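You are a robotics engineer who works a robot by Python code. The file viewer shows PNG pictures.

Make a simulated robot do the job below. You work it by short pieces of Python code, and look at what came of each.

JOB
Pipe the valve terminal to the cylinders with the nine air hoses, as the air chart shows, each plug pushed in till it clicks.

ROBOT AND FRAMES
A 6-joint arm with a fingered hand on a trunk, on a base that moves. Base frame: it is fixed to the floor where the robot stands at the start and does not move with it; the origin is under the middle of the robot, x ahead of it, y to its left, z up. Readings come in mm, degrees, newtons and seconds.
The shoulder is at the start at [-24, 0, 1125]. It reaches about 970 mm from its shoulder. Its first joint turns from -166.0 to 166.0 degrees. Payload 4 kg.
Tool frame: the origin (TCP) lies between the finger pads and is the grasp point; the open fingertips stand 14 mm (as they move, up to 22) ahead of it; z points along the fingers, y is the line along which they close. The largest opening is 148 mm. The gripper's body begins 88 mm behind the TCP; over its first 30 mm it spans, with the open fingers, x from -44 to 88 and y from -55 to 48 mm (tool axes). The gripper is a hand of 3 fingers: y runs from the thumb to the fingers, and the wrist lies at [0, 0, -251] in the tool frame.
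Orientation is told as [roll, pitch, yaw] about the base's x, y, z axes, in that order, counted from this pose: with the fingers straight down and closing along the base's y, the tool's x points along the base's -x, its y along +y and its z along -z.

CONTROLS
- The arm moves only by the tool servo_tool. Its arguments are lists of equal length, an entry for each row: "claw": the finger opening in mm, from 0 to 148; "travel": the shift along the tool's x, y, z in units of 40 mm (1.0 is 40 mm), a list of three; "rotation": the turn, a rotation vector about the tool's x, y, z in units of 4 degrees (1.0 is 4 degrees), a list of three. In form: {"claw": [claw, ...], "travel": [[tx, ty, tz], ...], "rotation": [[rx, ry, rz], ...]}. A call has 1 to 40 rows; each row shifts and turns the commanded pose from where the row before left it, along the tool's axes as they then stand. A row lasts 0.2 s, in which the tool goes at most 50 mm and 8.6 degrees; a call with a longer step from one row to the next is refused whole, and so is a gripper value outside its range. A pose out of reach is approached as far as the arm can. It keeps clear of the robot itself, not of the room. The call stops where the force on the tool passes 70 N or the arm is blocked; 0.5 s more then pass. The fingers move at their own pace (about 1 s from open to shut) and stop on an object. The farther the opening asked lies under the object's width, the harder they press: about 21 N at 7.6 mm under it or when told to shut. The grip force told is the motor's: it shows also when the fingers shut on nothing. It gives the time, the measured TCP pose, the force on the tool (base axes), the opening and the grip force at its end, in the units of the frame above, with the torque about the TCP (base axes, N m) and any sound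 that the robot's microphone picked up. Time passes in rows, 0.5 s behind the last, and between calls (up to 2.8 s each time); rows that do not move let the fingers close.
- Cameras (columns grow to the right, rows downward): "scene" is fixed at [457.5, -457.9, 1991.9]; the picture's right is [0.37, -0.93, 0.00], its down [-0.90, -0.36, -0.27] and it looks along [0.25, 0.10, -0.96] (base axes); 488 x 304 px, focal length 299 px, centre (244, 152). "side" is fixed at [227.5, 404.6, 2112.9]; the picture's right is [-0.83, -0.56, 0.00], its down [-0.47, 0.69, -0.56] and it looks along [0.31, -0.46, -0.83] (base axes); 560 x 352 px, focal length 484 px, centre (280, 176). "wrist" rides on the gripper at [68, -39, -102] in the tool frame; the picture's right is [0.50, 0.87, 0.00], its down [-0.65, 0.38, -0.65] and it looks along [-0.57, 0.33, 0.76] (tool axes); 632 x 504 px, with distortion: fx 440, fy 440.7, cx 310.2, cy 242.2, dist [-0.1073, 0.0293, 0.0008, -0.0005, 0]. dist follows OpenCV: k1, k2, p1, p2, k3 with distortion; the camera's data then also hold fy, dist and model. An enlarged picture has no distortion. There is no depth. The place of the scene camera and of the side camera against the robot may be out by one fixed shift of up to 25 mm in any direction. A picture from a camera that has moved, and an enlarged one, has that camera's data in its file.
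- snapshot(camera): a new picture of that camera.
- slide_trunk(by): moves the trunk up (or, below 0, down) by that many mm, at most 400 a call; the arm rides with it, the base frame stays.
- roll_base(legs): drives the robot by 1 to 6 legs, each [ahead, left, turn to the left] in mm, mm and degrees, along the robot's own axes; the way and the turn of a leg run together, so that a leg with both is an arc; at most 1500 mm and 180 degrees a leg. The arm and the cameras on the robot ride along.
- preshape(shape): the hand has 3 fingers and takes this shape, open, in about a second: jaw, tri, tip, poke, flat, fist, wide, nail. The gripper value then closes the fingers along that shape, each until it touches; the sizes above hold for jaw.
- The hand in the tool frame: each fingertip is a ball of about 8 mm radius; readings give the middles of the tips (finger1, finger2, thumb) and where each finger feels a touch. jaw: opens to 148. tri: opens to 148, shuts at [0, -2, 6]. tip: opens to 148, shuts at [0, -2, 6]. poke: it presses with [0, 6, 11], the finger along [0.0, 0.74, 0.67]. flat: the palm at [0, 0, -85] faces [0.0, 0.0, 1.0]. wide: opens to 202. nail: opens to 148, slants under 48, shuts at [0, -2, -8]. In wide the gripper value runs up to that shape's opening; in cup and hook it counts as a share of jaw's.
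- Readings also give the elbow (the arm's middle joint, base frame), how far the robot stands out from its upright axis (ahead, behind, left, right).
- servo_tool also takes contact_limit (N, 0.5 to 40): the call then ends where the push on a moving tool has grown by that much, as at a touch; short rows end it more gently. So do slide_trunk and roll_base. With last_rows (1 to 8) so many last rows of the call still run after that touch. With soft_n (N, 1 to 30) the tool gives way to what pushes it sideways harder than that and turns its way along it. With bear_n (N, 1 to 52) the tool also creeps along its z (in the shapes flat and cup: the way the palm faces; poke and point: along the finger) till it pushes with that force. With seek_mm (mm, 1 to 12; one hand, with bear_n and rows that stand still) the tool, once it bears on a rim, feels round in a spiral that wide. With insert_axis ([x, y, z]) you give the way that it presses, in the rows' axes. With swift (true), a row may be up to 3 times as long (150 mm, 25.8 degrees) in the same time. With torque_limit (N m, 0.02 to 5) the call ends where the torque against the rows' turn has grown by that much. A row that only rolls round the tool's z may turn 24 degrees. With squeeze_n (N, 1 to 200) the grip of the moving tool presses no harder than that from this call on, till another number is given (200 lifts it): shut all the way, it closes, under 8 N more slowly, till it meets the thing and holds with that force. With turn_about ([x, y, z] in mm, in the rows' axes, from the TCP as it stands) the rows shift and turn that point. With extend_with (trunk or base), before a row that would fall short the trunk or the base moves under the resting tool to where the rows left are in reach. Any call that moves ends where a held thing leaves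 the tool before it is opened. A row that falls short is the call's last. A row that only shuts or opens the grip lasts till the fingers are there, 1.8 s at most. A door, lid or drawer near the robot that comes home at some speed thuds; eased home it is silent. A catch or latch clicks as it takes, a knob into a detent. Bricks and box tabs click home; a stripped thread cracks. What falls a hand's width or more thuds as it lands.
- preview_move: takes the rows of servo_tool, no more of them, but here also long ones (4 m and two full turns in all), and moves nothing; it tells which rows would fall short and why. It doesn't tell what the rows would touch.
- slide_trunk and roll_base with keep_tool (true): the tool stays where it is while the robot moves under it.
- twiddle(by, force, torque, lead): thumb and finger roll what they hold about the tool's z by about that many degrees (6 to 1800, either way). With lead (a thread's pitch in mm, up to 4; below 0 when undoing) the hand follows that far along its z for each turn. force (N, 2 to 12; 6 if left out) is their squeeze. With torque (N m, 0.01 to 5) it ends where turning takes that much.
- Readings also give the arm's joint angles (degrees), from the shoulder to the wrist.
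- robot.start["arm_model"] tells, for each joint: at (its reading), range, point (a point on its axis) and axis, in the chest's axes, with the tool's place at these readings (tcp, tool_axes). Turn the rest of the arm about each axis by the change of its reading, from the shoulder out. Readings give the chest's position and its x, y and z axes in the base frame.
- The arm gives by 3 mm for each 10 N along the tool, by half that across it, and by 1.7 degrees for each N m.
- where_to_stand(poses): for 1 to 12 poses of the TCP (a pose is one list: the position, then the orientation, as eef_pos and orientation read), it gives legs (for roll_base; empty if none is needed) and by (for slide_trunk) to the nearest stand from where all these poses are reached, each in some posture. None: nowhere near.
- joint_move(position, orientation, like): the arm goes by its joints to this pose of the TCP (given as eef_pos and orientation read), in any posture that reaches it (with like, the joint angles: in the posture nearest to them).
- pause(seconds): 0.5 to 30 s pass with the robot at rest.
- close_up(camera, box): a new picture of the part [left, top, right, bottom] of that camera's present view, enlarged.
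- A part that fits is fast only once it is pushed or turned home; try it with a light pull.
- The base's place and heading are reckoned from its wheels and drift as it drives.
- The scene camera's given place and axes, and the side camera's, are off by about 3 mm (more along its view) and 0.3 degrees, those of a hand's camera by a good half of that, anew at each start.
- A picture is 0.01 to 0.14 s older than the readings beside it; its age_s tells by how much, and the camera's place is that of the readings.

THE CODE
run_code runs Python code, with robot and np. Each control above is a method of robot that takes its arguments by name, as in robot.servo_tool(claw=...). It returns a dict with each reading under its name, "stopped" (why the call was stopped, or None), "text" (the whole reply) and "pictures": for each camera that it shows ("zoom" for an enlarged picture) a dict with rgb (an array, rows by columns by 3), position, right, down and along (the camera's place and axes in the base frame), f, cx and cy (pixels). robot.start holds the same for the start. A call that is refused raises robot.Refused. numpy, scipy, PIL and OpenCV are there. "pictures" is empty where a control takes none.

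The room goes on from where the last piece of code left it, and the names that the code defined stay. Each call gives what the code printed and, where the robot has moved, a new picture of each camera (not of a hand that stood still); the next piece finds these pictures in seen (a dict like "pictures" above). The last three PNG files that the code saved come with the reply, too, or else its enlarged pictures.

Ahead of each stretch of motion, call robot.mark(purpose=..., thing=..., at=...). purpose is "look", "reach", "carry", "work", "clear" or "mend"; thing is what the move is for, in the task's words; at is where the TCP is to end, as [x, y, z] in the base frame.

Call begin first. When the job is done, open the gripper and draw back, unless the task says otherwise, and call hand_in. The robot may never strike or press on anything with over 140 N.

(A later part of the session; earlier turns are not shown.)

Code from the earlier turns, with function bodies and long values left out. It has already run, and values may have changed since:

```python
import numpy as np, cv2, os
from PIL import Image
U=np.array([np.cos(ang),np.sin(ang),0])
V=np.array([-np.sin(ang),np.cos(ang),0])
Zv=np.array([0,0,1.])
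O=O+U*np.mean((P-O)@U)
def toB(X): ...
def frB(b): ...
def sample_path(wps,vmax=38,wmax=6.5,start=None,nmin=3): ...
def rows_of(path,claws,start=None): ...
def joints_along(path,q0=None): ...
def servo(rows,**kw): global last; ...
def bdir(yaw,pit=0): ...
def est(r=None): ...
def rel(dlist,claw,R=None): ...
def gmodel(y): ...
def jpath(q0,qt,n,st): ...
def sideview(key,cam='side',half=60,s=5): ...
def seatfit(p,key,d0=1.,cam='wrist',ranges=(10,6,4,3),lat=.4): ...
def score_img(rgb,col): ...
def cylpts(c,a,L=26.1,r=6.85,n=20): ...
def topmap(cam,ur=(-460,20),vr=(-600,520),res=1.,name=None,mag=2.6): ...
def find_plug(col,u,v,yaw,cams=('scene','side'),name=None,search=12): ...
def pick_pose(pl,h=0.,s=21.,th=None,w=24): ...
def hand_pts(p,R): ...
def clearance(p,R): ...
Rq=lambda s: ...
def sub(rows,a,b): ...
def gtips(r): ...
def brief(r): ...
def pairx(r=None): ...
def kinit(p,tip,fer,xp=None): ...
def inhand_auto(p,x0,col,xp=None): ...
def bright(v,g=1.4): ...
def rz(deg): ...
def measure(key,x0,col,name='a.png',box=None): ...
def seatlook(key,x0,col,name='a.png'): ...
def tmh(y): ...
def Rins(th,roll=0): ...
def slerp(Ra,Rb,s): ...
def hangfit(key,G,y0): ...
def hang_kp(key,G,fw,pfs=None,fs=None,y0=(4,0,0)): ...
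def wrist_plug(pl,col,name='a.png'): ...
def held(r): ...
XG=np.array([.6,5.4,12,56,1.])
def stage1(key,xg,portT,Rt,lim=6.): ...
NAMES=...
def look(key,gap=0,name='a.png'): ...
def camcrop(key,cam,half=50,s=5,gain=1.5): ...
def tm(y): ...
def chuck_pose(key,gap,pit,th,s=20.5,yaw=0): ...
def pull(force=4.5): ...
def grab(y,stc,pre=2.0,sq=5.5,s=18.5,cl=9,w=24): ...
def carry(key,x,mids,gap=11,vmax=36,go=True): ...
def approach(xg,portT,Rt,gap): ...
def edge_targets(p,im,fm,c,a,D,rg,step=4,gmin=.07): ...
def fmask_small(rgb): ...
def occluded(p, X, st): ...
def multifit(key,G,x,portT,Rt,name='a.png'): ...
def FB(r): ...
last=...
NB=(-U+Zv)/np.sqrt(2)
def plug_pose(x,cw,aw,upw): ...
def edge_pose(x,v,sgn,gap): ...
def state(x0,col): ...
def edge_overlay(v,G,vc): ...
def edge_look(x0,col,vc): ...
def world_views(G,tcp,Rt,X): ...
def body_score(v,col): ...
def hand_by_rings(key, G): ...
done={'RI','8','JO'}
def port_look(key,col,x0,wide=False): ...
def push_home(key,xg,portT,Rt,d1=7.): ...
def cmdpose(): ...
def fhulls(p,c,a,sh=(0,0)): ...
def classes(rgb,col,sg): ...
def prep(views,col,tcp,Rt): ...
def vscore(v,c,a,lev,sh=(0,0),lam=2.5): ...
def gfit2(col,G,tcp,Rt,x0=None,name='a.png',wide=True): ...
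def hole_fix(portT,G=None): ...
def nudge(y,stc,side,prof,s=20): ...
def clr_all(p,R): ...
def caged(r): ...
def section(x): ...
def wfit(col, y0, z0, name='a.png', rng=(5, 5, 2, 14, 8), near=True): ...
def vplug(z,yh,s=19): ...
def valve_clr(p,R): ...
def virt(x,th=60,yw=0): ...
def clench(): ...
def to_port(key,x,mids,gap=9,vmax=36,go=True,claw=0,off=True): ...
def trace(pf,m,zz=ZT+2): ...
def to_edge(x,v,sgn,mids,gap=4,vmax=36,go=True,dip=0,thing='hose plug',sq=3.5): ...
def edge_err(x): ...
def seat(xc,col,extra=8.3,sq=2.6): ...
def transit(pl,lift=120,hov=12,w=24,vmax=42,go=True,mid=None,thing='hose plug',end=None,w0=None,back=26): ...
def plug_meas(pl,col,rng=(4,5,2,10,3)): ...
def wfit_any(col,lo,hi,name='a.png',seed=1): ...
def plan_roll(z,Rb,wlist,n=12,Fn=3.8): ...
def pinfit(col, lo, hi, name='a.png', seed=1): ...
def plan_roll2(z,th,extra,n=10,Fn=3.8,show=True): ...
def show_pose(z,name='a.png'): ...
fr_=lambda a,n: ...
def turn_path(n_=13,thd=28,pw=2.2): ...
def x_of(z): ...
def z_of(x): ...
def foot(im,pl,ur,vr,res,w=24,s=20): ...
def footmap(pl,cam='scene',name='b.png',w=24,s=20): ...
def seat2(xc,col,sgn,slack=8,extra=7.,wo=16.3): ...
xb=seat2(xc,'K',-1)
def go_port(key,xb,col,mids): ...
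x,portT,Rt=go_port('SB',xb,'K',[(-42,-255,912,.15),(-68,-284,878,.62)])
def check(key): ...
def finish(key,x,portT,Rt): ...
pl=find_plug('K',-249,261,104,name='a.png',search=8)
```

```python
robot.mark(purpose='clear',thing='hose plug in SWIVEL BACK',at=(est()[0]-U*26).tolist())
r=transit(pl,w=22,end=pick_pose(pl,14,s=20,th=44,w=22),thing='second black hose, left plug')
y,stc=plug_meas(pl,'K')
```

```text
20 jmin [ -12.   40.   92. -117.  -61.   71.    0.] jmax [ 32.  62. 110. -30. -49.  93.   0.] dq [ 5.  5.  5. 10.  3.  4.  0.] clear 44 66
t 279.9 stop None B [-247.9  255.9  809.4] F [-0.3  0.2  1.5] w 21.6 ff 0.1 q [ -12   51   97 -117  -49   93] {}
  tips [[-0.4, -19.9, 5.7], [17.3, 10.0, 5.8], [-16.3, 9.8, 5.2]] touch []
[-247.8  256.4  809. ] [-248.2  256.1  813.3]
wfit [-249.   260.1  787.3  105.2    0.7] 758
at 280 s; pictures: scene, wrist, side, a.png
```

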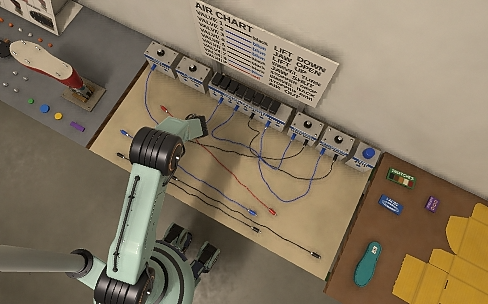

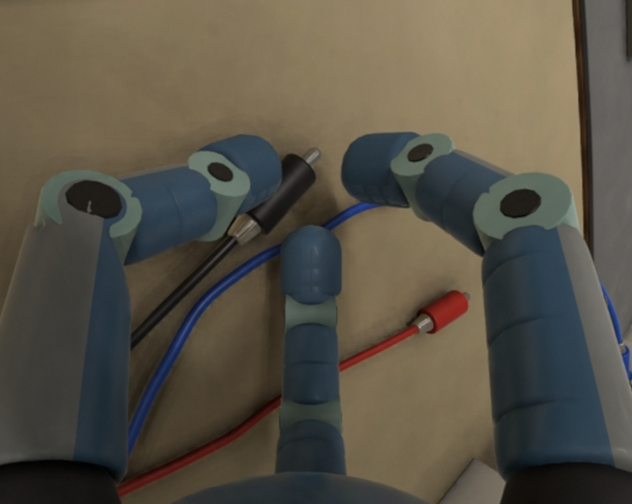

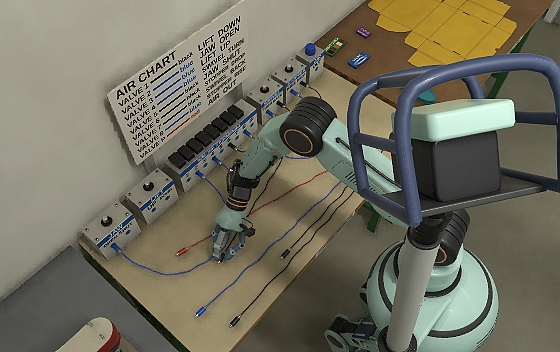

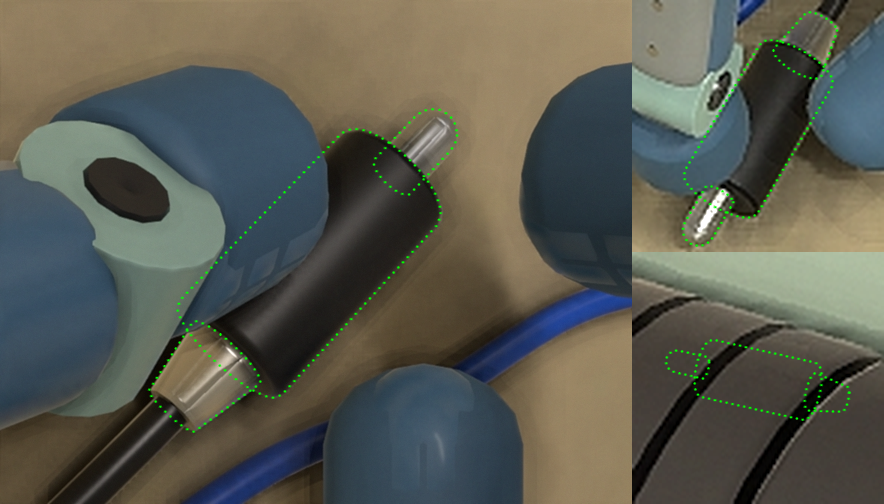

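```python
def nudge2(y,stc,side,prof,s=20,w=22):
    a=bdir(y[2]);n=np.cross(Zv,a)*side;path=[]
    for d,h,th in prof:
        pt,Rt=pick_pose(y,h,s=s,th=th,w=w);path.append((pt+n*d,Rt))
    robot.mark(purpose='reach',thing='hose plug (nudge it clear of the hose beside it)',at=path[-1][0].tolist())
    r=servo(rows_of(path,w,stc),contact_limit=6);nb=toB(O+n);return y[:3]+np.r_[nb[:2]*(prof[-1][0]-2),0]
y2=nudge2(y,stc,1,[(2,7,44),(5,4.5,44),(12,4.5,44),(20,4.5,45),(27,4.5,50),(33,4.5,56)])
y,stc=plug_meas(y2,'K',rng=(5,5,2,22,3))
```

```text
t 282.1 stop None B [-279.5  242.8  806.7] F [0.4 0.6 0.2] w 21.5 ff 0.0 q [  -8   54  101 -110  -59   80] {}
  tips [[-0.3, -18.8, 5.9], [15.7, 10.2, 5.4], [-16.3, 9.8, 5.2]] touch []
wfit [-276.8  250.5  786.5  113.7    1.4] 783
at 282 s; pictures: scene, wrist, side, a.png
```

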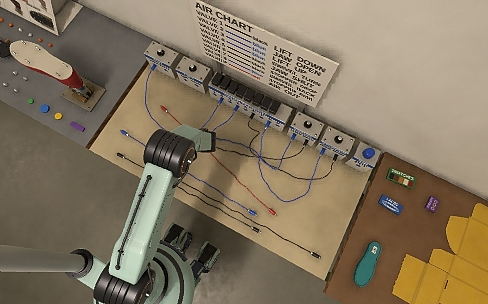

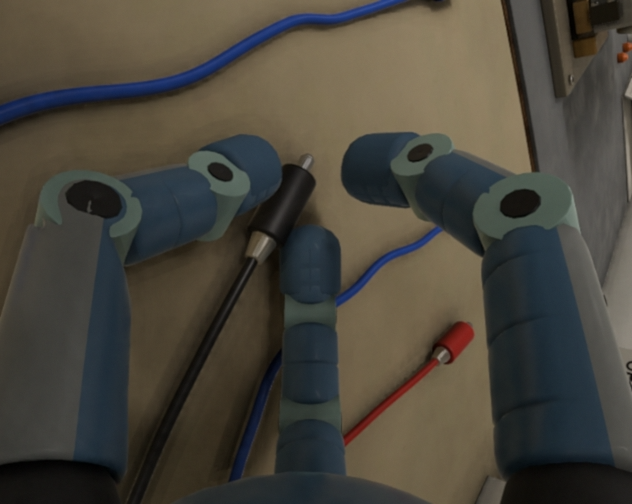

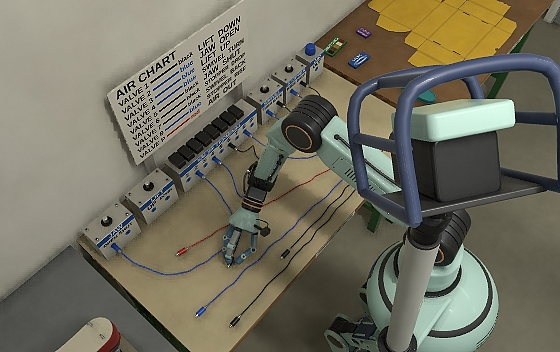

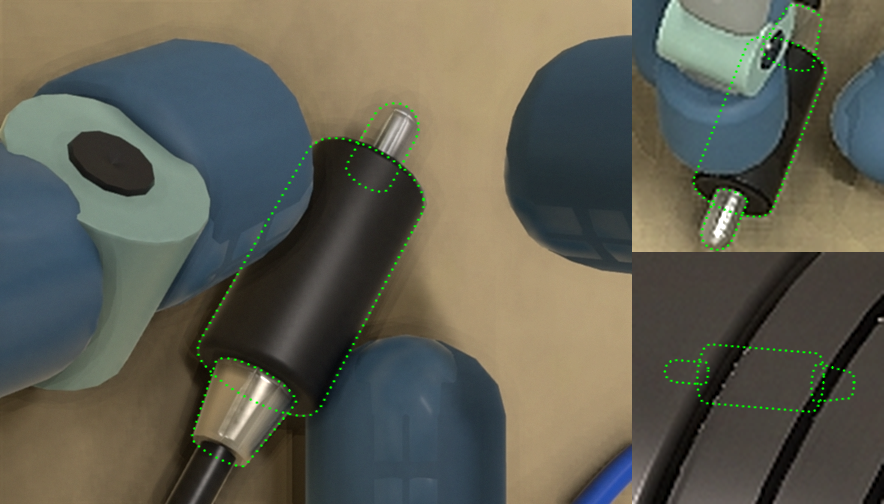

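```python
def pick(y,stc,col,thing,w=22,s=19.5):
    y=np.array(y,float);y[3]=0.
    robot.mark(purpose='reach',thing=thing,at=pick_pose(y,0,s=s)[0].tolist())
    r=grab(y,stc,pre=3,sq=4,s=s,w=w);xa,v=state(XG,col);Image.fromarray(v).save('b.png');section(xa)
    c,a,_=gmodel(xa);pr=np.mean(last['fingertips'][1:],0);s_=13-(pr-c)@a;ok=held(r) and edge_err(xa)[2]<3 and 17.5<s_<23.5 and abs(xa[4])<8 and 44<xa[3]<64
    print('pinch ok',ok);return xa,ok
def go_edge(xa,col,v,sgn,mids,thing):
    r=to_edge(virt(xa,58,0),v,sgn,mids,gap=4.5,thing=thing,sq=4)
    if held(r):
        xc=edge_look(xa,col,v);section(xc);print(np.round(edge_err(xc),1));return xc
y[2]=112.
xa,ok=pick(y,stc,'K','second black hose, left plug')
if ok: xc=go_edge(xa,'K',252,1,[(-225,232,880,.3),(-125,238,930,.65),(-58,244,934,.87)],'black hose plug')
```

```text
t 283.3 stop None B [-275.2  243.9  798.7] F [-0.8  0.3  3.3] w 21.6 ff 0.2 q [  -8   58   94 -117  -63   83] {}
  tips [[-0.3, -18.8, 5.9], [16.7, 8.5, 5.6], [-16.6, 8.5, 6.6]] touch [None, [17.7, 15.2, 11.1], [-14.0, 13.4, 14.4]]
t 284.1 stop None B [-274.2  244.3  797.5] F [-0.3 -0.6  2. ] w 19.1 ff 3.3 q [  -8   58   94 -117  -63   83] {}
  tips [[0.1, -12.2, 3.8], [13.1, 7.8, 5.4], [-13.5, 7.4, 5.7]] touch [None, [7.0, 7.9, 5.4], [-8.7, 10.5, 10.1]]
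inhand [ 0.81  5.16 11.8  56.41 -1.91] sd [0.25 0.19 0.42 0.57 0.39] [0.44, 0.74, 0.11] [14, 37, 25] tip [ 0.06 -7.19 30.4 ]
  pair up 1.4 s 19.6; third up 18.9 s 10.1
plug(u,z-ZE) [-276.0, -103.6] tips [[-277.7, -84.7], [-262.0, -102.2], [-286.8, -102.1]] angle,dist [(87, 18.9), (8, 12.1), (5, 14.6)]
pinch ok True
12 jmin [  -8.   44.   77. -117.  -63.   51.    0.] jmax [ -5.  58. 100. -82. -55.  84.   0.] dq [1. 4. 4. 6. 2. 6. 0.] clear [97, 71, 44, 16, -6, -10] valves 22
t 287.0 stop None B [-19.2 246.5 907.6] F [-0.5 -0.5 -0.5] w 17.4 ff 2.7 q [ -6  57  77 -82 -55  51] {}
  tips [[-0.1, -12.0, 3.6], [12.8, 8.1, 5.2], [-13.5, 7.4, 5.7]] touch [None, [6.8, 7.7, 6.0], [-7.0, 9.3, 6.7]]
[-18.9 247.  907.3] [-16.4 244.7 905.2]
inhand [ 0.32  5.52 12.46 55.28  0.9 ] sd [0.24 0.19 0.41 0.6  0.41] [0.51, 0.06, 0.38] [13, 33, 24] tip [ 0.67 -7.2  30.82]
  pair up 2.2 s 20.0; third up 19.5 s 10.3
gap 7.2 lat -1.0 dir [-0.02  1.    0.05]
plug(u,z-ZE) [-10.7, 9.2] tips [[-24.9, 22.8], [-3.0, 19.3], [-21.8, 0.8]] angle,dist [(89, 19.5), (9, 12.8), (10, 13.9)]
[ 6.9 -1.2  2.2]
at 287 s; pictures: scene, wrist, side, b.png, a.png
```

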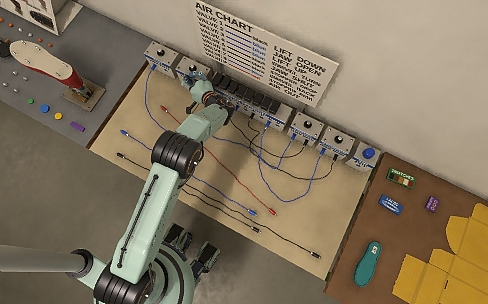

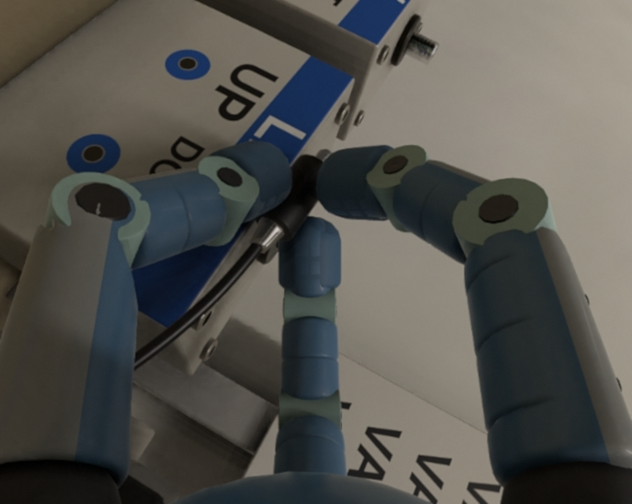

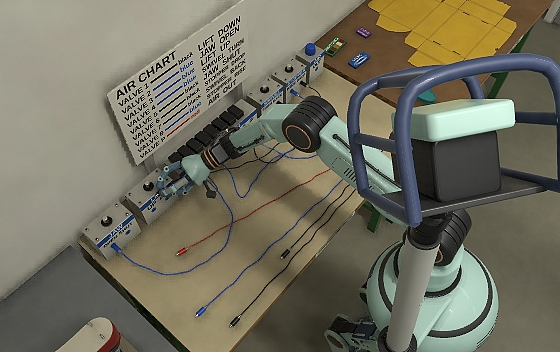

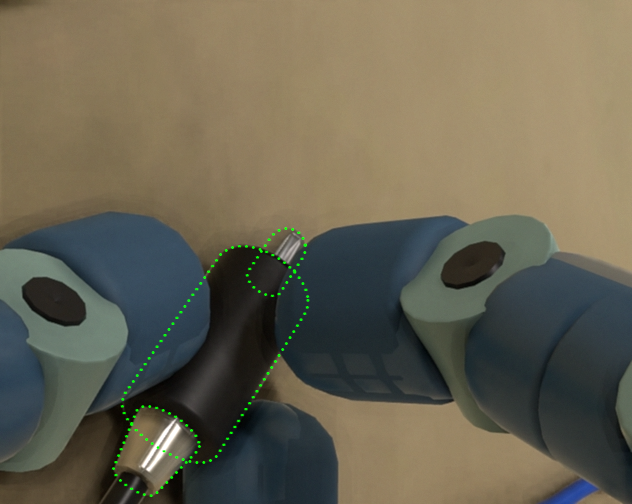

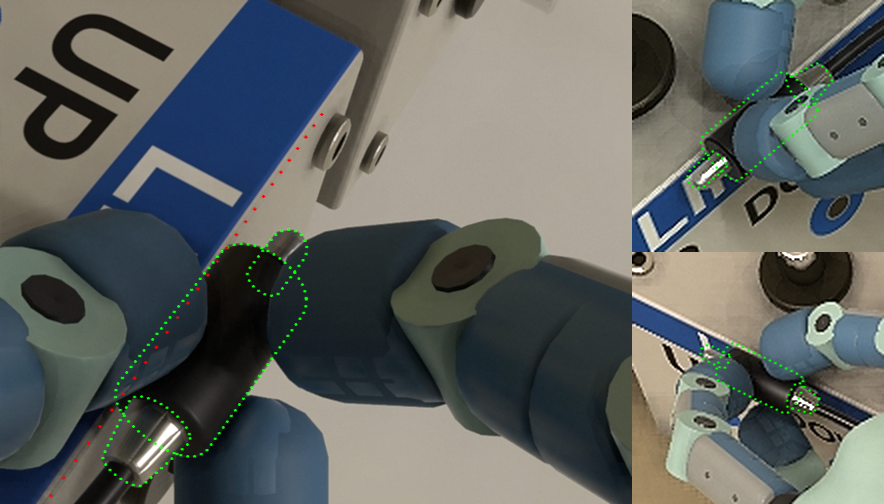

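```python
xb=seat2(xc,'K',1,slack=4)
```

```text
t 289.1 stop None B [ -8.4 239.6 898. ] F [-2.7 -1.3  2.6] w 17.3 ff 2.8 q [ -5  60  73 -84 -56  53] {}
  tips [[-0.0, -15.0, 4.8], [13.1, 6.7, 4.8], [-12.1, 6.5, 5.3]] touch [[1.1, -11.6, 9.6], [6.1, 4.0, 3.6], [-6.6, 4.7, 3.6]]
wfit [ -5.7 250.  895.9  91.1   0. ] 641 touch s [np.float64(8.5), np.float64(22.0), np.float64(22.2)] dir [-0.02  1.    0.  ] in hand [ 0.3 -3.1  9.6] [-0.02 -0.54  0.84]
[ 0.3 -3.1  9.6 57.4 -0.9]
plug(u,z-ZE) [-5.7, 5.6] tips [[-14.9, 14.3], [7.5, 10.5], [-10.3, -7.4]] angle,dist [(88, 12.6), (-24, 13.9), (-25, 13.8)]
at 289 s; pictures: scene, wrist, side, a.png
```

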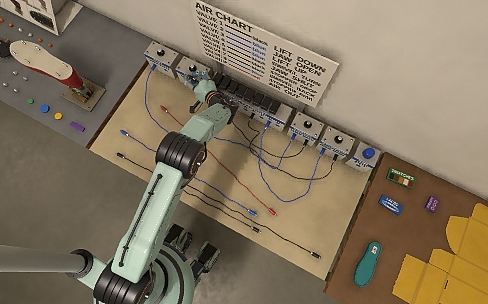

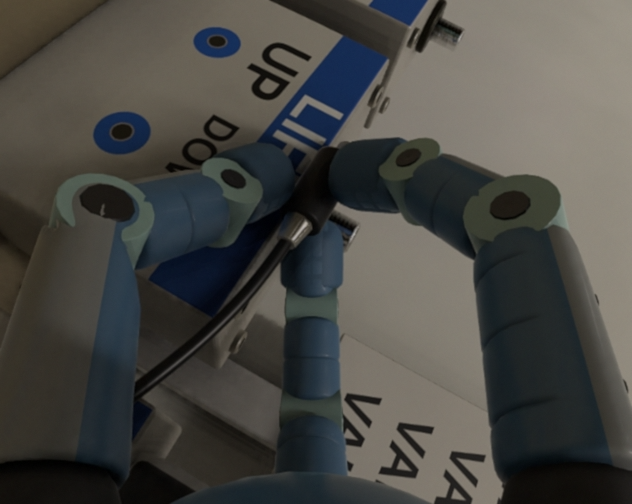

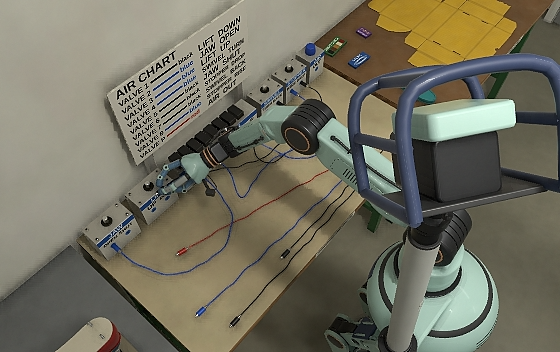

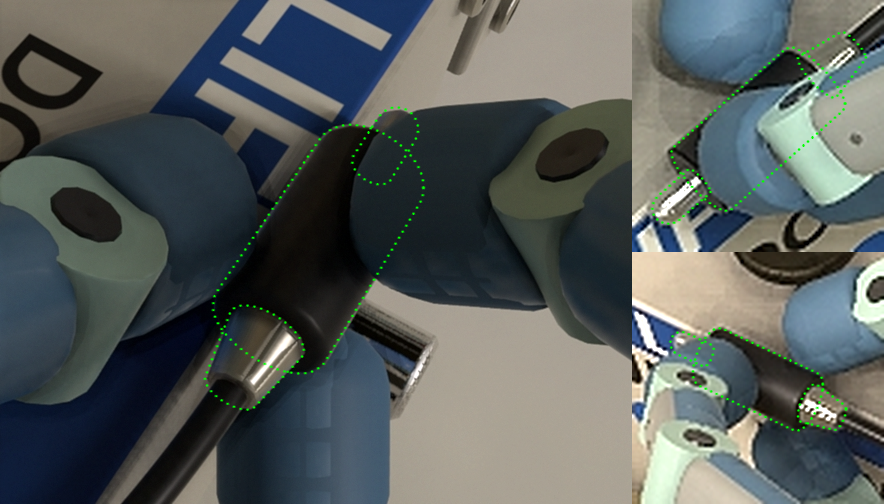

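```python
x,portT,Rt=go_port('7',xb,'K',[(-45,218,916,.12),(-85,60,900,.6),(-72,-55,868,.9)])
```

```text
t 290.4 stop None B [ -8.1 241.7 898.4] F [-4.6  0.8  2.6] w 17.3 ff 15.4 q [ -5  60  73 -84 -56  53] {}
  tips [[-0.4, -14.1, 3.8], [11.2, 4.5, 3.6], [-10.4, 6.0, 4.1]] touch [[-0.3, -10.2, 9.5], [6.2, 3.1, 3.0], [-6.3, 4.5, 3.2]]
18 jmin [ -5.  49.  73. -84. -74.  38.   0.] jmax [  9.  60. 118.  -7. -56.  62.   0.] dq [1. 4. 9. 9. 3. 5. 0.] clear [-10, -10, -10, -10, 8, 26, 40, 49, 56, 61, 63, 62, 61, 59, 53, 44, 28, 21] 28 valves 11
t 294.5 stop None B [-44.4 -74.9 833.7] F [-1.3  0.8  0.3] w 15.8 ff 15.0 q [  6  57 109  -7 -66  61] {}
  tips [[0.9, -11.1, 2.9], [11.3, 5.6, 4.6], [-12.0, 6.7, 4.1]] touch [[-0.1, -5.7, 5.1], [7.4, 4.8, 3.4], [-6.8, 5.6, 4.0]]
rings [('7', [0.7, -0.3, 1.8]), ('P', [0.9, -0.2, 1.8])]
gfit2 [ 0.6 -0.6  9.6 69.9  0.6] z [ 0.4  0.2  5.8 69.9  0.6  0.1  0.1 -0.   0. ] score 487 finger s [15.7, 19.7, 20.8] tip [ 0.9 -8.3 30.6]
port-tip [11.69  1.47 -2.39] dir [ 1.   -0.02  0.04]
hole off [-0.02  0.24] axes [6.1 7.7]
plug(u,z-ZE) [-34.2, -58.5] tips [[-37.3, -46.4], [-41.0, -62.7], [-41.6, -63.8]] angle,dist [(89, 12.2), (-21, 11.5), (-21, 13.5)]
at 295 s; pictures: scene, wrist, side, a.png
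```

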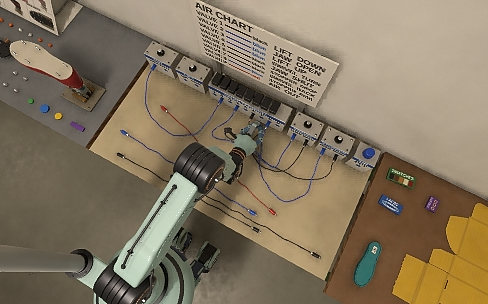

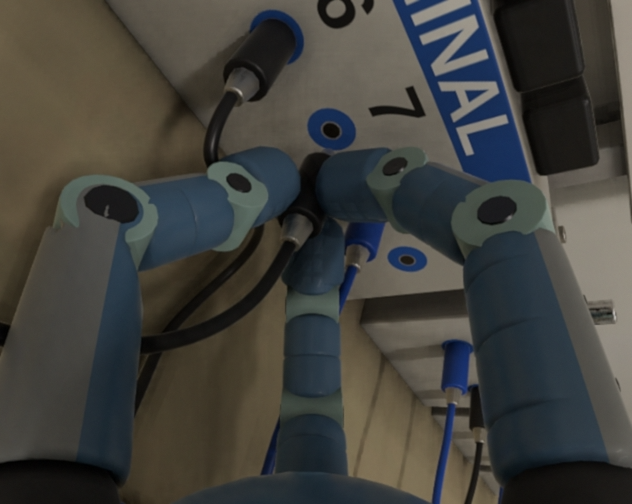

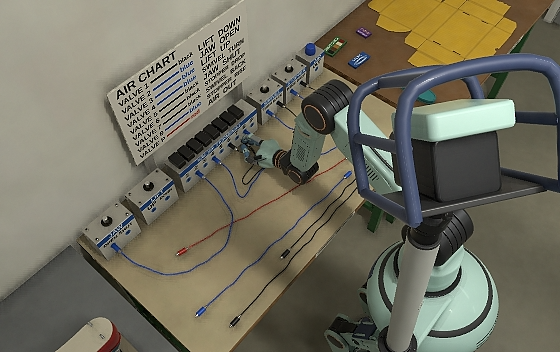

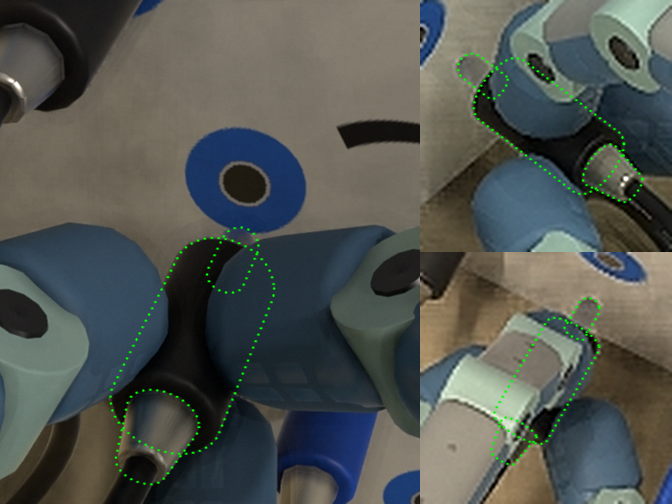

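```python
finish('7',x,portT,Rt)
```

```text
t 296.1 stop None B [-28.5 -74.6 834.4] F [-8.6 -0.6  0.8] w 15.6 ff 21.1 q [  6  57 106  -8 -61  62] {}
  tips [[0.1, -10.3, 2.6], [11.3, 5.6, 4.6], [-10.2, 6.2, 3.9]] touch [[0.1, -6.3, 6.1], [6.5, 4.9, 4.5], [-6.6, 4.2, 4.4]]
t 297.0 stop None B [-22.5 -74.4 835.2] F [-14.4  -0.2   1.3] w 15.6 ff 21.1 q [  6  57 105  -8 -60  62] {}
  tips [[-0.1, -10.1, 3.7], [10.7, 5.7, 4.3], [-11.7, 5.9, 4.3]] touch [[-0.4, -6.5, 5.3], [6.8, 5.6, 3.2], [-6.3, 4.7, 3.8]]
t 297.8 stop None B [-21.7 -73.2 835.9] F [-19.2   0.9   0. ] w 15.7 ff 20.8 q [  6  57 105  -8 -59  62] {'heard': 'snap'}
  tips [[-0.1, -10.1, 3.7], [10.7, 5.7, 4.3], [-11.7, 5.9, 4.3]] touch [[0.2, -6.4, 6.3], [6.4, 5.2, 3.7], [-6.8, 5.0, 3.8]]
t 299.1 stop None B [-23.3 -74.  835.1] F [ 7.3 -1.1 -0.5] w 14.9 ff 20.8 q [  6  57 106  -8 -60  62] {}
  tips [[0.3, -11.0, 3.9], [11.8, 5.5, 3.6], [-10.1, 5.5, 3.5]] touch [[-0.2, -4.9, 4.6], [7.1, 3.7, 4.3], [-5.9, 5.1, 3.8]]
pull 7.3 True
at 299 s; pictures: scene, wrist, side, a.png, b.png, c.png
```

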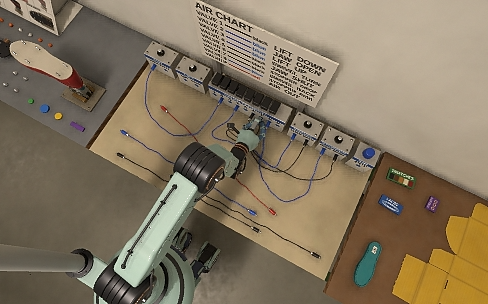

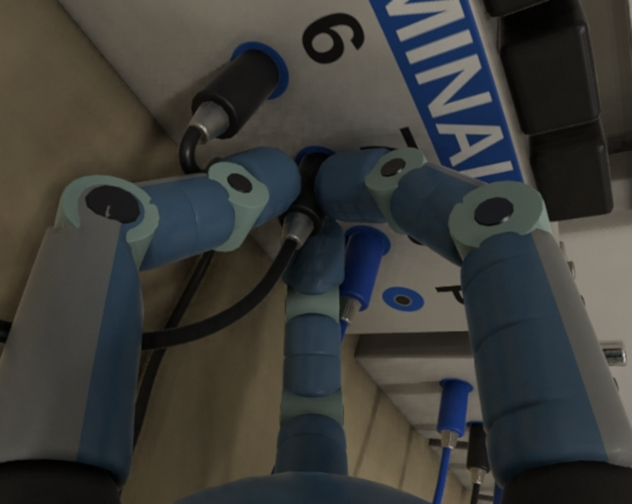

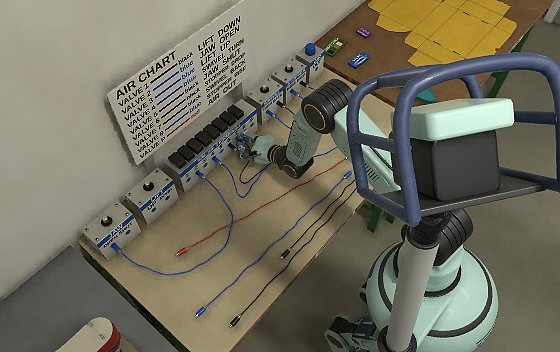

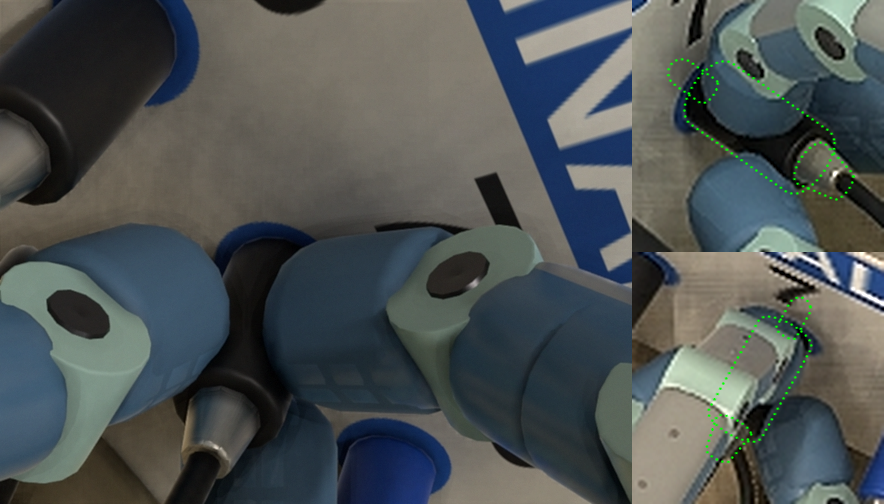

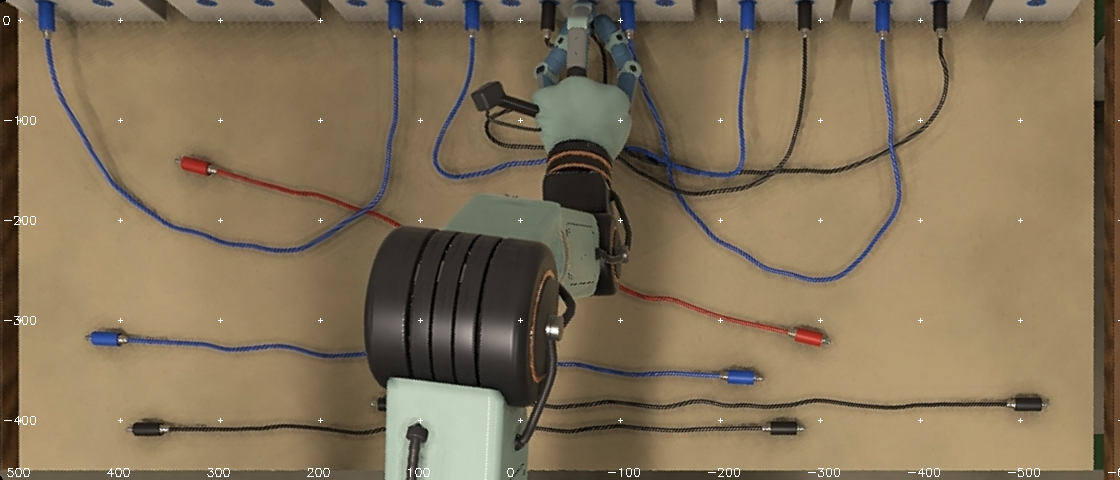

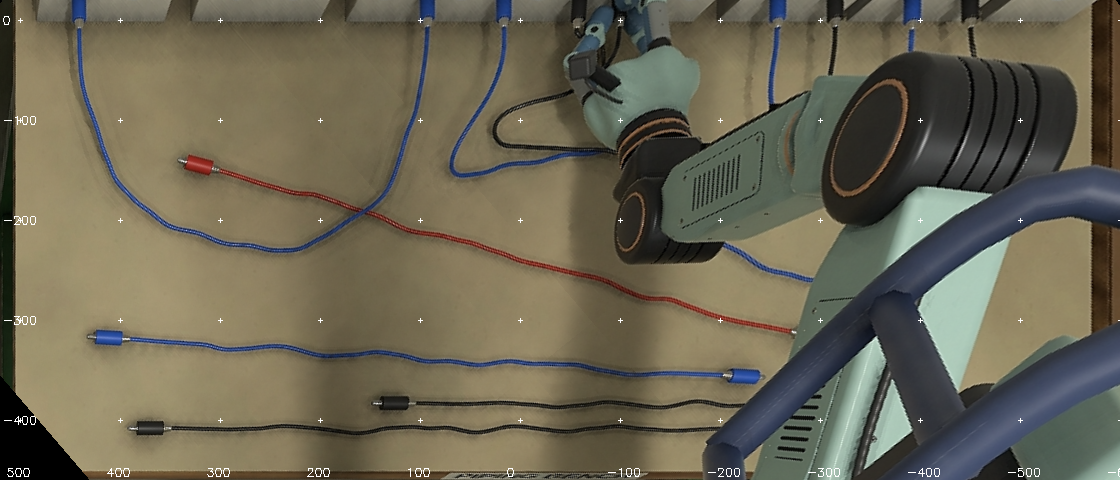

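```python
pl=find_plug('R',-317,-288,-103,name='a.png',search=8,cams=('scene',));footmap(pl,w=22)
xs=np.array([.5,5,12.5,58,0.])
ph,Rh=pick_pose([-235,45,100],0,s=20);pe,Re=edge_pose(xs,-255,1,0);q0=np.array(last['joint angles'],float)
J=joints_along([(est()[0]+(ph-est()[0])*f,slerp(est()[1],Rh,f)) for f in np.linspace(.1,1,10)]+[(ph+(pe-ph)*f+Zv*50*np.sin(f*np.pi),slerp(Rh,Re,f)) for f in np.linspace(.1,1,10)]);print(J[9::2].round(),clr_all(pe,Re))
```

```text
scene [-317.1 -288.2 -103.2] fill 0.93 edge [-317.  -287.7 -102.1] [0.74, 0.24, 0.3] [8, 22, 4]
[[  15.   59.   90. -125.  -70.   82.    0.]
 [  21.   56.   85. -125.  -75.   78.    0.]
 [  26.   57.   75. -124.  -80.   76.    0.]
 [  30.   62.   61. -121.  -86.   74.    0.]
 [  34.   75.   35. -117.  -93.   78.    0.]
 [  36.   88.   12. -110.  -91.   80.   26.]] [22, 46, 74, 88, 6, 18, 33, 50, 8, 19, 35, 51, 26, 77, 54, 39]
at 299 s; pictures: a.png, b.png
```

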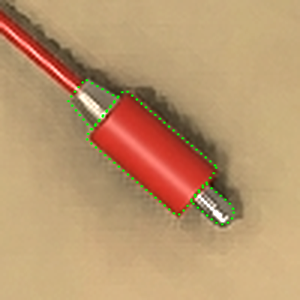

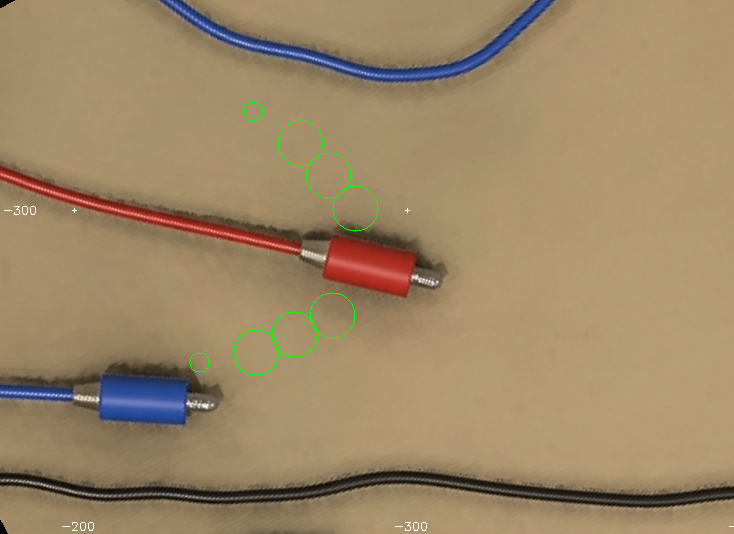

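```python
robot.mark(purpose='clear',thing='hose plug in port 7',at=(est()[0]-U*30).tolist())
r=transit(pl,hov=13,w=22,w0=21,back=32,thing='red hose, right plug')
y,stc=plug_meas(pl,'R')
```

```text
18 jmin [ -5.  41. 106.  -9. -65.  45.   0.] jmax [  7.  57. 119. 101. -57.  62.   0.] dq [ 3.  5.  6. 11.  4.  2.  0.] clear 47 66
t 303.1 stop None B [-315.2 -278.3  814.8] F [0.  0.  0.3] w 21.1 ff 0.1 q [  7  51 111 102 -57  47] {}
  tips [[-0.2, -18.5, 5.4], [16.3, 8.7, 5.9], [-16.7, 9.4, 5.8]] touch []
[-314.6 -277.5  815.3] [-315.3 -280.   813. ]
wfit [-317.1 -288.   787.7 -102.5    1.3] 375
at 303 s; pictures: scene, wrist, side, a.png
```

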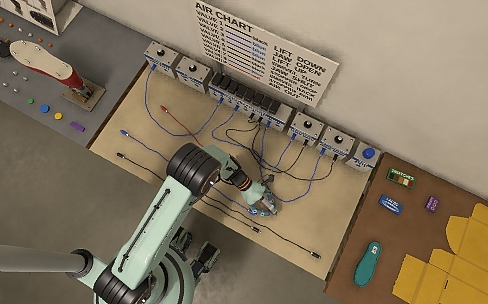

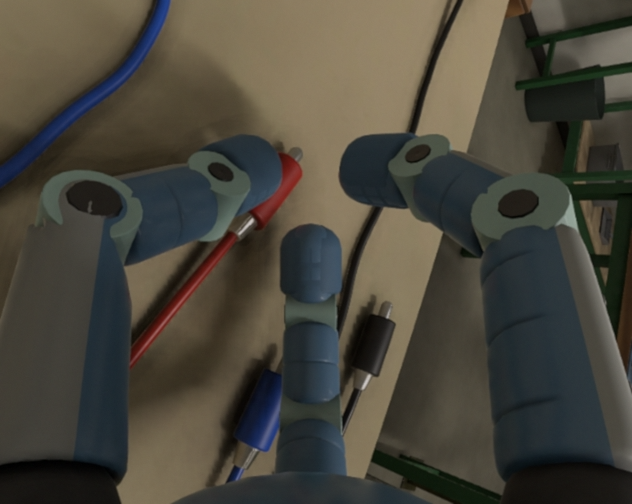

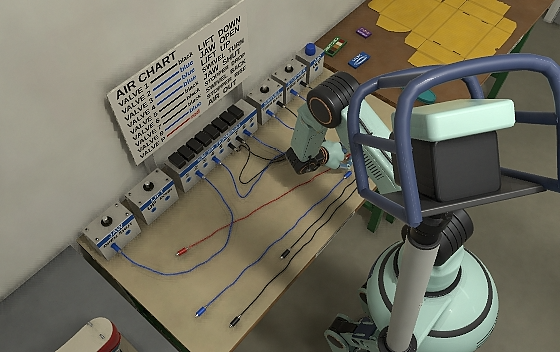

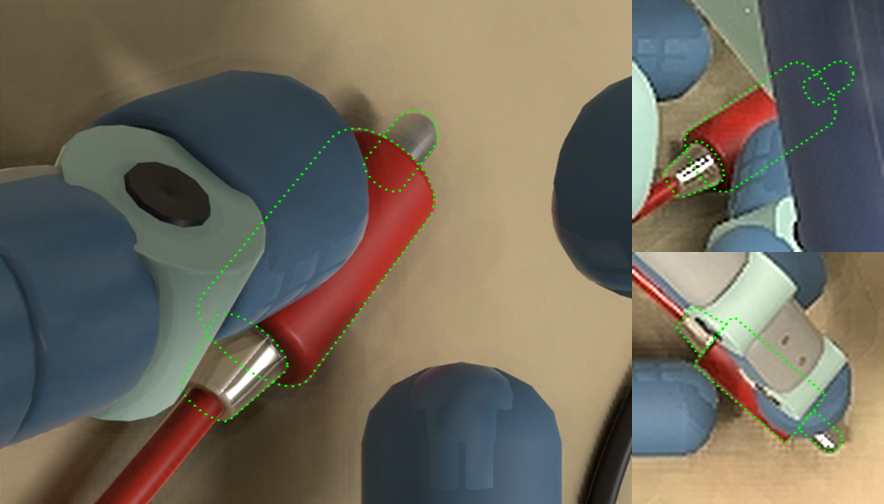

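```python
xa,ok=pick(y,stc,'R','red hose, right plug')
if ok:
    p0,Ra=est();sc_=cmdpose();path,fr=sample_path([(p0+Zv*14-V*6,Ra),(frB([-338,-400,832]),Ra),(frB([-362,-552,836]),Ra)],vmax=30,start=(p0,Ra))
    J=joints_along(path);print(len(path),J[-1].round())
    robot.mark(purpose='carry',thing='red hose (draw it out from under the blue hose)',at=path[-1][0].tolist())
    r=servo(rows_of(path,9,sc_),squeeze_n=4)
    xa,v=state(xa,'R');Image.fromarray(v).save('a.png');section(xa);topmap('scene',name='b.png');topmap('side',name='c.png')
```

```text
t 304.9 stop stopped in row 4: the force on the tool changed by as much as was asked; the commanded pose now lies on the row's line, as far along as the tool got B [-315.4 -283.8  799.2] F [-1.5 -0.1  1.9] w 22.2 ff 0.0 q [  7  54 109 101 -56  49] {'stopped in row 4': "the force on the tool changed by as much as was asked; the commanded pose now lies on the row's line, as far along as the tool got"}
  tips [[-0.2, -18.5, 5.4], [17.0, 8.8, 6.4], [-15.5, 9.7, 5.2]] touch [None, None, [-14.1, 14.5, 13.8]]
t 306.0 stop None B [-316.3 -283.8  798.2] F [0.3 0.1 1.5] w 18.7 ff 2.8 q [  7  54 110 101 -56  49] {}
  tips [[0.5, -11.9, 4.4], [13.1, 6.7, 4.4], [-13.1, 8.1, 4.4]] touch [None, [7.3, 7.4, 5.5], [-9.5, 9.5, 9.1]]
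inhand [ 0.2   5.59  9.63 56.7  -0.78] sd [0.21 0.15 0.32 0.48 0.33] [0.47, 0.48, 0.02] [14, 62, 23] tip [-0.11 -6.68 28.29]
  pair up 1.4 s 18.4; third up 17.5 s 7.7
plug(u,z-ZE) [-317.7, -102.1] tips [[-319.2, -84.6], [-329.2, -100.1], [-303.4, -101.3]] angle,dist [(89, 17.5), (9, 13.0), (3, 13.4)]
pinch ok True
12 [ 39.  54.  97.  82. -45.  34.   0.]
t 308.8 stop None B [-361.2 -552.2  834.8] F [ 0.3 -0.7 -1.1] w 18.7 ff 3.0 q [ 38  54  97  82 -44  33] {}
  tips [[0.5, -11.9, 4.4], [13.1, 6.7, 4.4], [-13.9, 8.0, 4.8]] touch [None, [6.6, 7.3, 4.6], [-7.0, 8.5, 6.1]]
inhand [ 0.13  5.99 10.39 53.91 -0.48] sd [0.2  0.14 0.31 0.54 0.34] [0.51, 0.01, 0.51] [14, 60, 26] tip [-0.06 -7.17 28.44]
  pair up 2.3 s 18.5; third up 18.0 s 7.3
plug(u,z-ZE) [-361.3, -66.4] tips [[-362.7, -48.1], [-372.7, -63.6], [-346.4, -64.9]] angle,dist [(89, 18.0), (13, 13.2), (6, 14.1)]
at 309 s; pictures: scene, wrist, side, a.png, b.png, c.png
```

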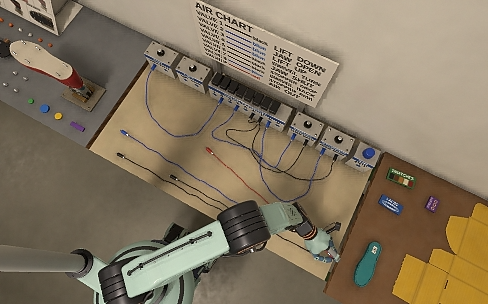

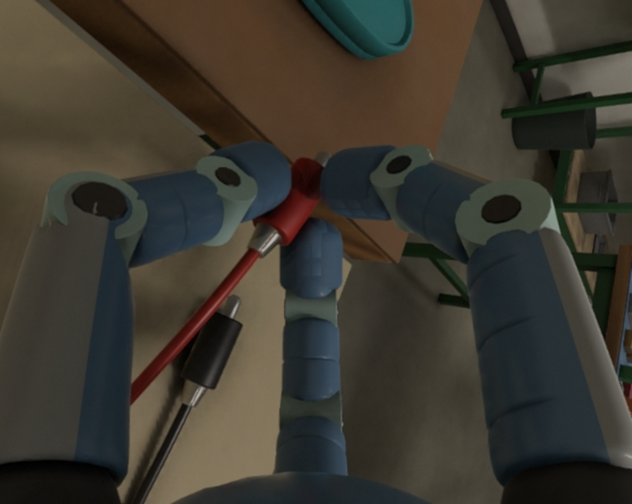

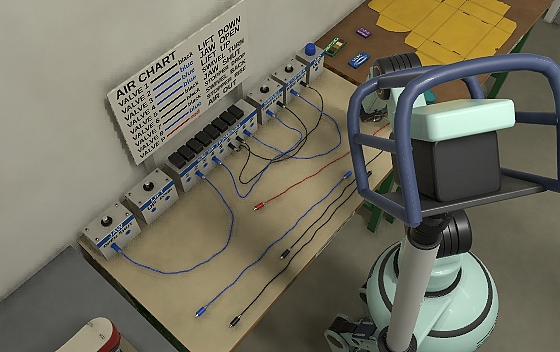

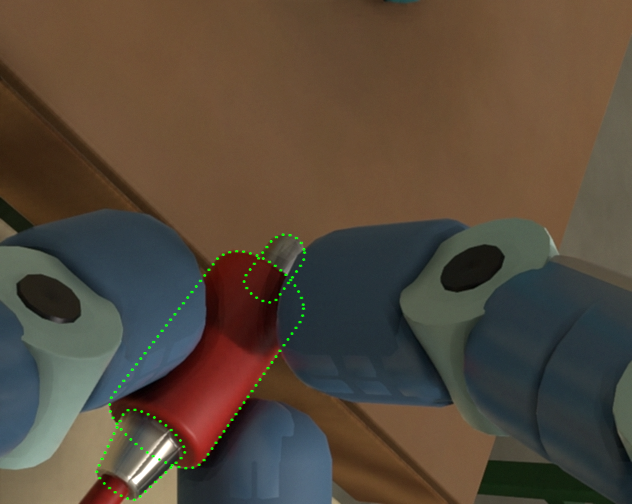

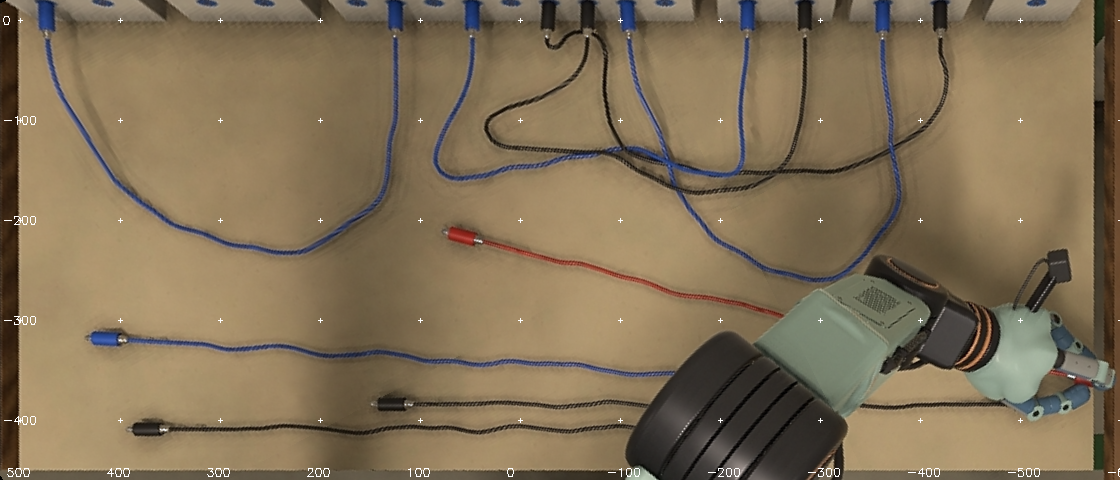

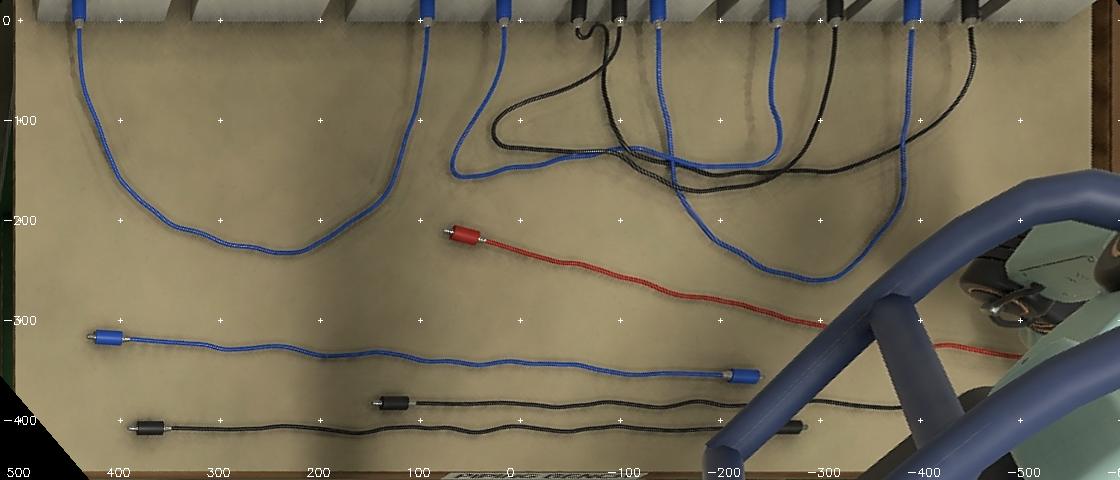

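```python
xc=go_edge(xa,'R',-388,-1,[(-280,-530,885,.25),(-140,-455,935,.6),(-58,-400,934,.87)],'red hose plug')
```

```text
15 jmin [ 13.  47.  71.  77. -48.  31.   0.] jmax [ 38.  60.  98.  86. -42.  67.   0.] dq [2. 4. 4. 3. 1. 6. 0.] clear [86, 63, 39, 15, -6, -10] valves 80
t 312.2 stop None B [ -15.8 -384.   907.7] F [-0.4 -0.2 -0.5] w 18.7 ff 2.6 q [ 14  60  71  77 -47  66] {}
  tips [[0.5, -11.9, 4.4], [12.0, 8.3, 4.9], [-13.9, 8.0, 4.8]] touch [None, [6.2, 9.0, 5.4], [-6.1, 8.7, 7.1]]
[ -15.5 -383.8  907.1] [ -15.7 -382.3  906.2]
inhand [-0.08  6.17 10.68 50.57 -1.93] sd [0.22 0.17 0.36 0.69 0.42] [0.77, 0.49, 0.3] [15, 38, 28] tip [-0.84 -8.01 27.92]
  pair up 2.2 s 18.8; third up 18.0 s 6.3
gap 5.1 lat 1.0 dir [-0.06 -0.99  0.11]
plug(u,z-ZE) [-7.7, 9.2] tips [[-21.3, 22.0], [-17.2, 1.6], [0.9, 20.0]] angle,dist [(89, 18.0), (11, 12.0), (8, 14.1)]
[4.4 0.8 2.1]
at 312 s; pictures: scene, wrist, side, a.png
```

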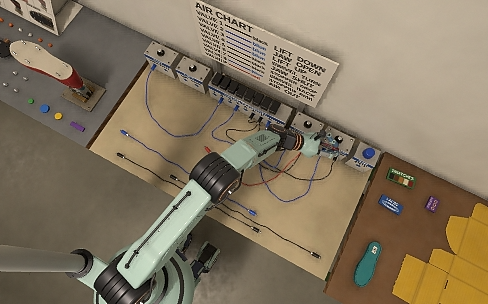

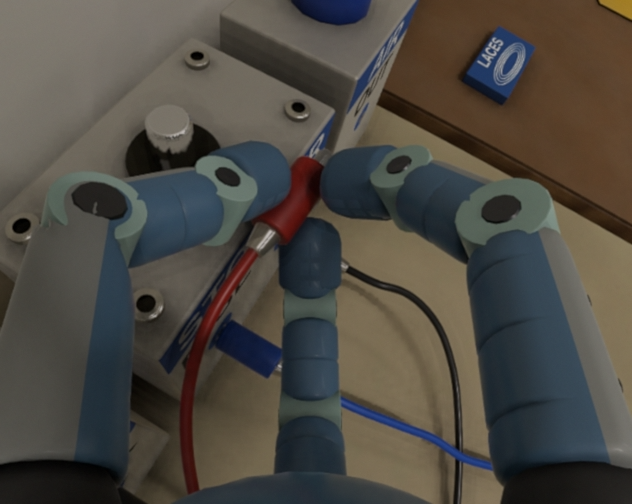

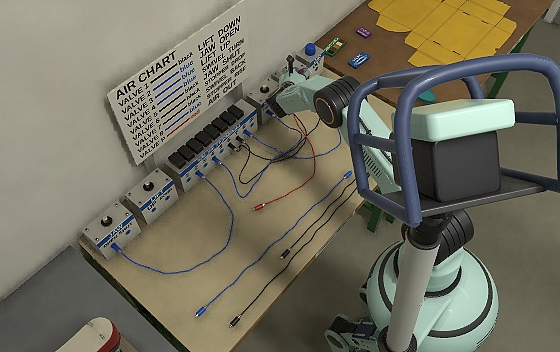

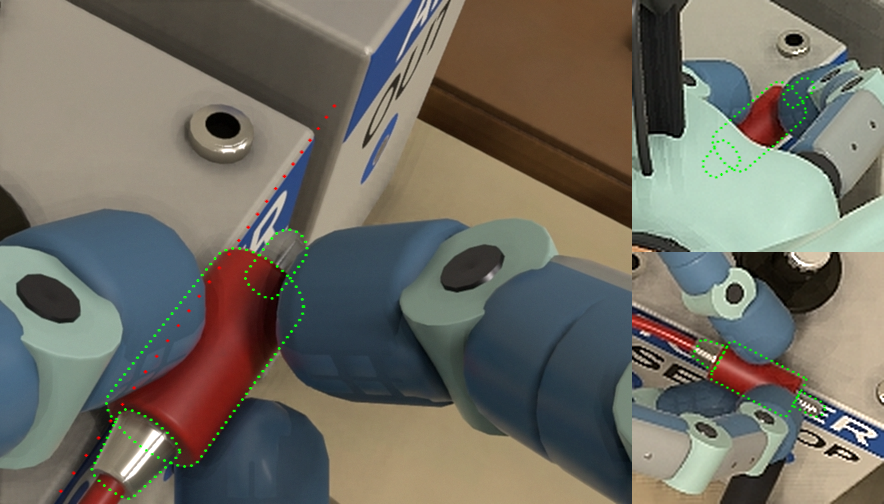

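```python
xb=seat2(xc,'R',-1,slack=0)
```

```text
t 313.9 stop None B [  -8.8 -382.2  897.3] F [-2.1  0.2  1.2] w 18.6 ff 2.5 q [ 13  62  69  78 -47  65] {}
  tips [[0.1, -13.3, 3.3], [12.0, 8.3, 4.9], [-13.4, 7.5, 4.8]] touch [[-0.3, -9.1, 9.2], [5.0, 6.3, 2.7], [-6.9, 4.4, 3.5]]
wfit [  -6.  -388.2  895.2  -87.4    3.3] 746 touch s [np.float64(6.7), np.float64(20.8), np.float64(18.3)] dir [ 0.05 -1.    0.06] in hand [-0.7 -0.5  7.1] [-0.07 -0.54  0.84]
[-0.7 -0.5  7.1 57.4 -4.1]
plug(u,z-ZE) [-6.0, 4.9] tips [[-15.6, 13.4], [-10.5, -8.6], [6.9, 9.9]] angle,dist [(88, 12.8), (-25, 13.7), (-26, 14.1)]
at 314 s; pictures: scene, wrist, side, a.png
```

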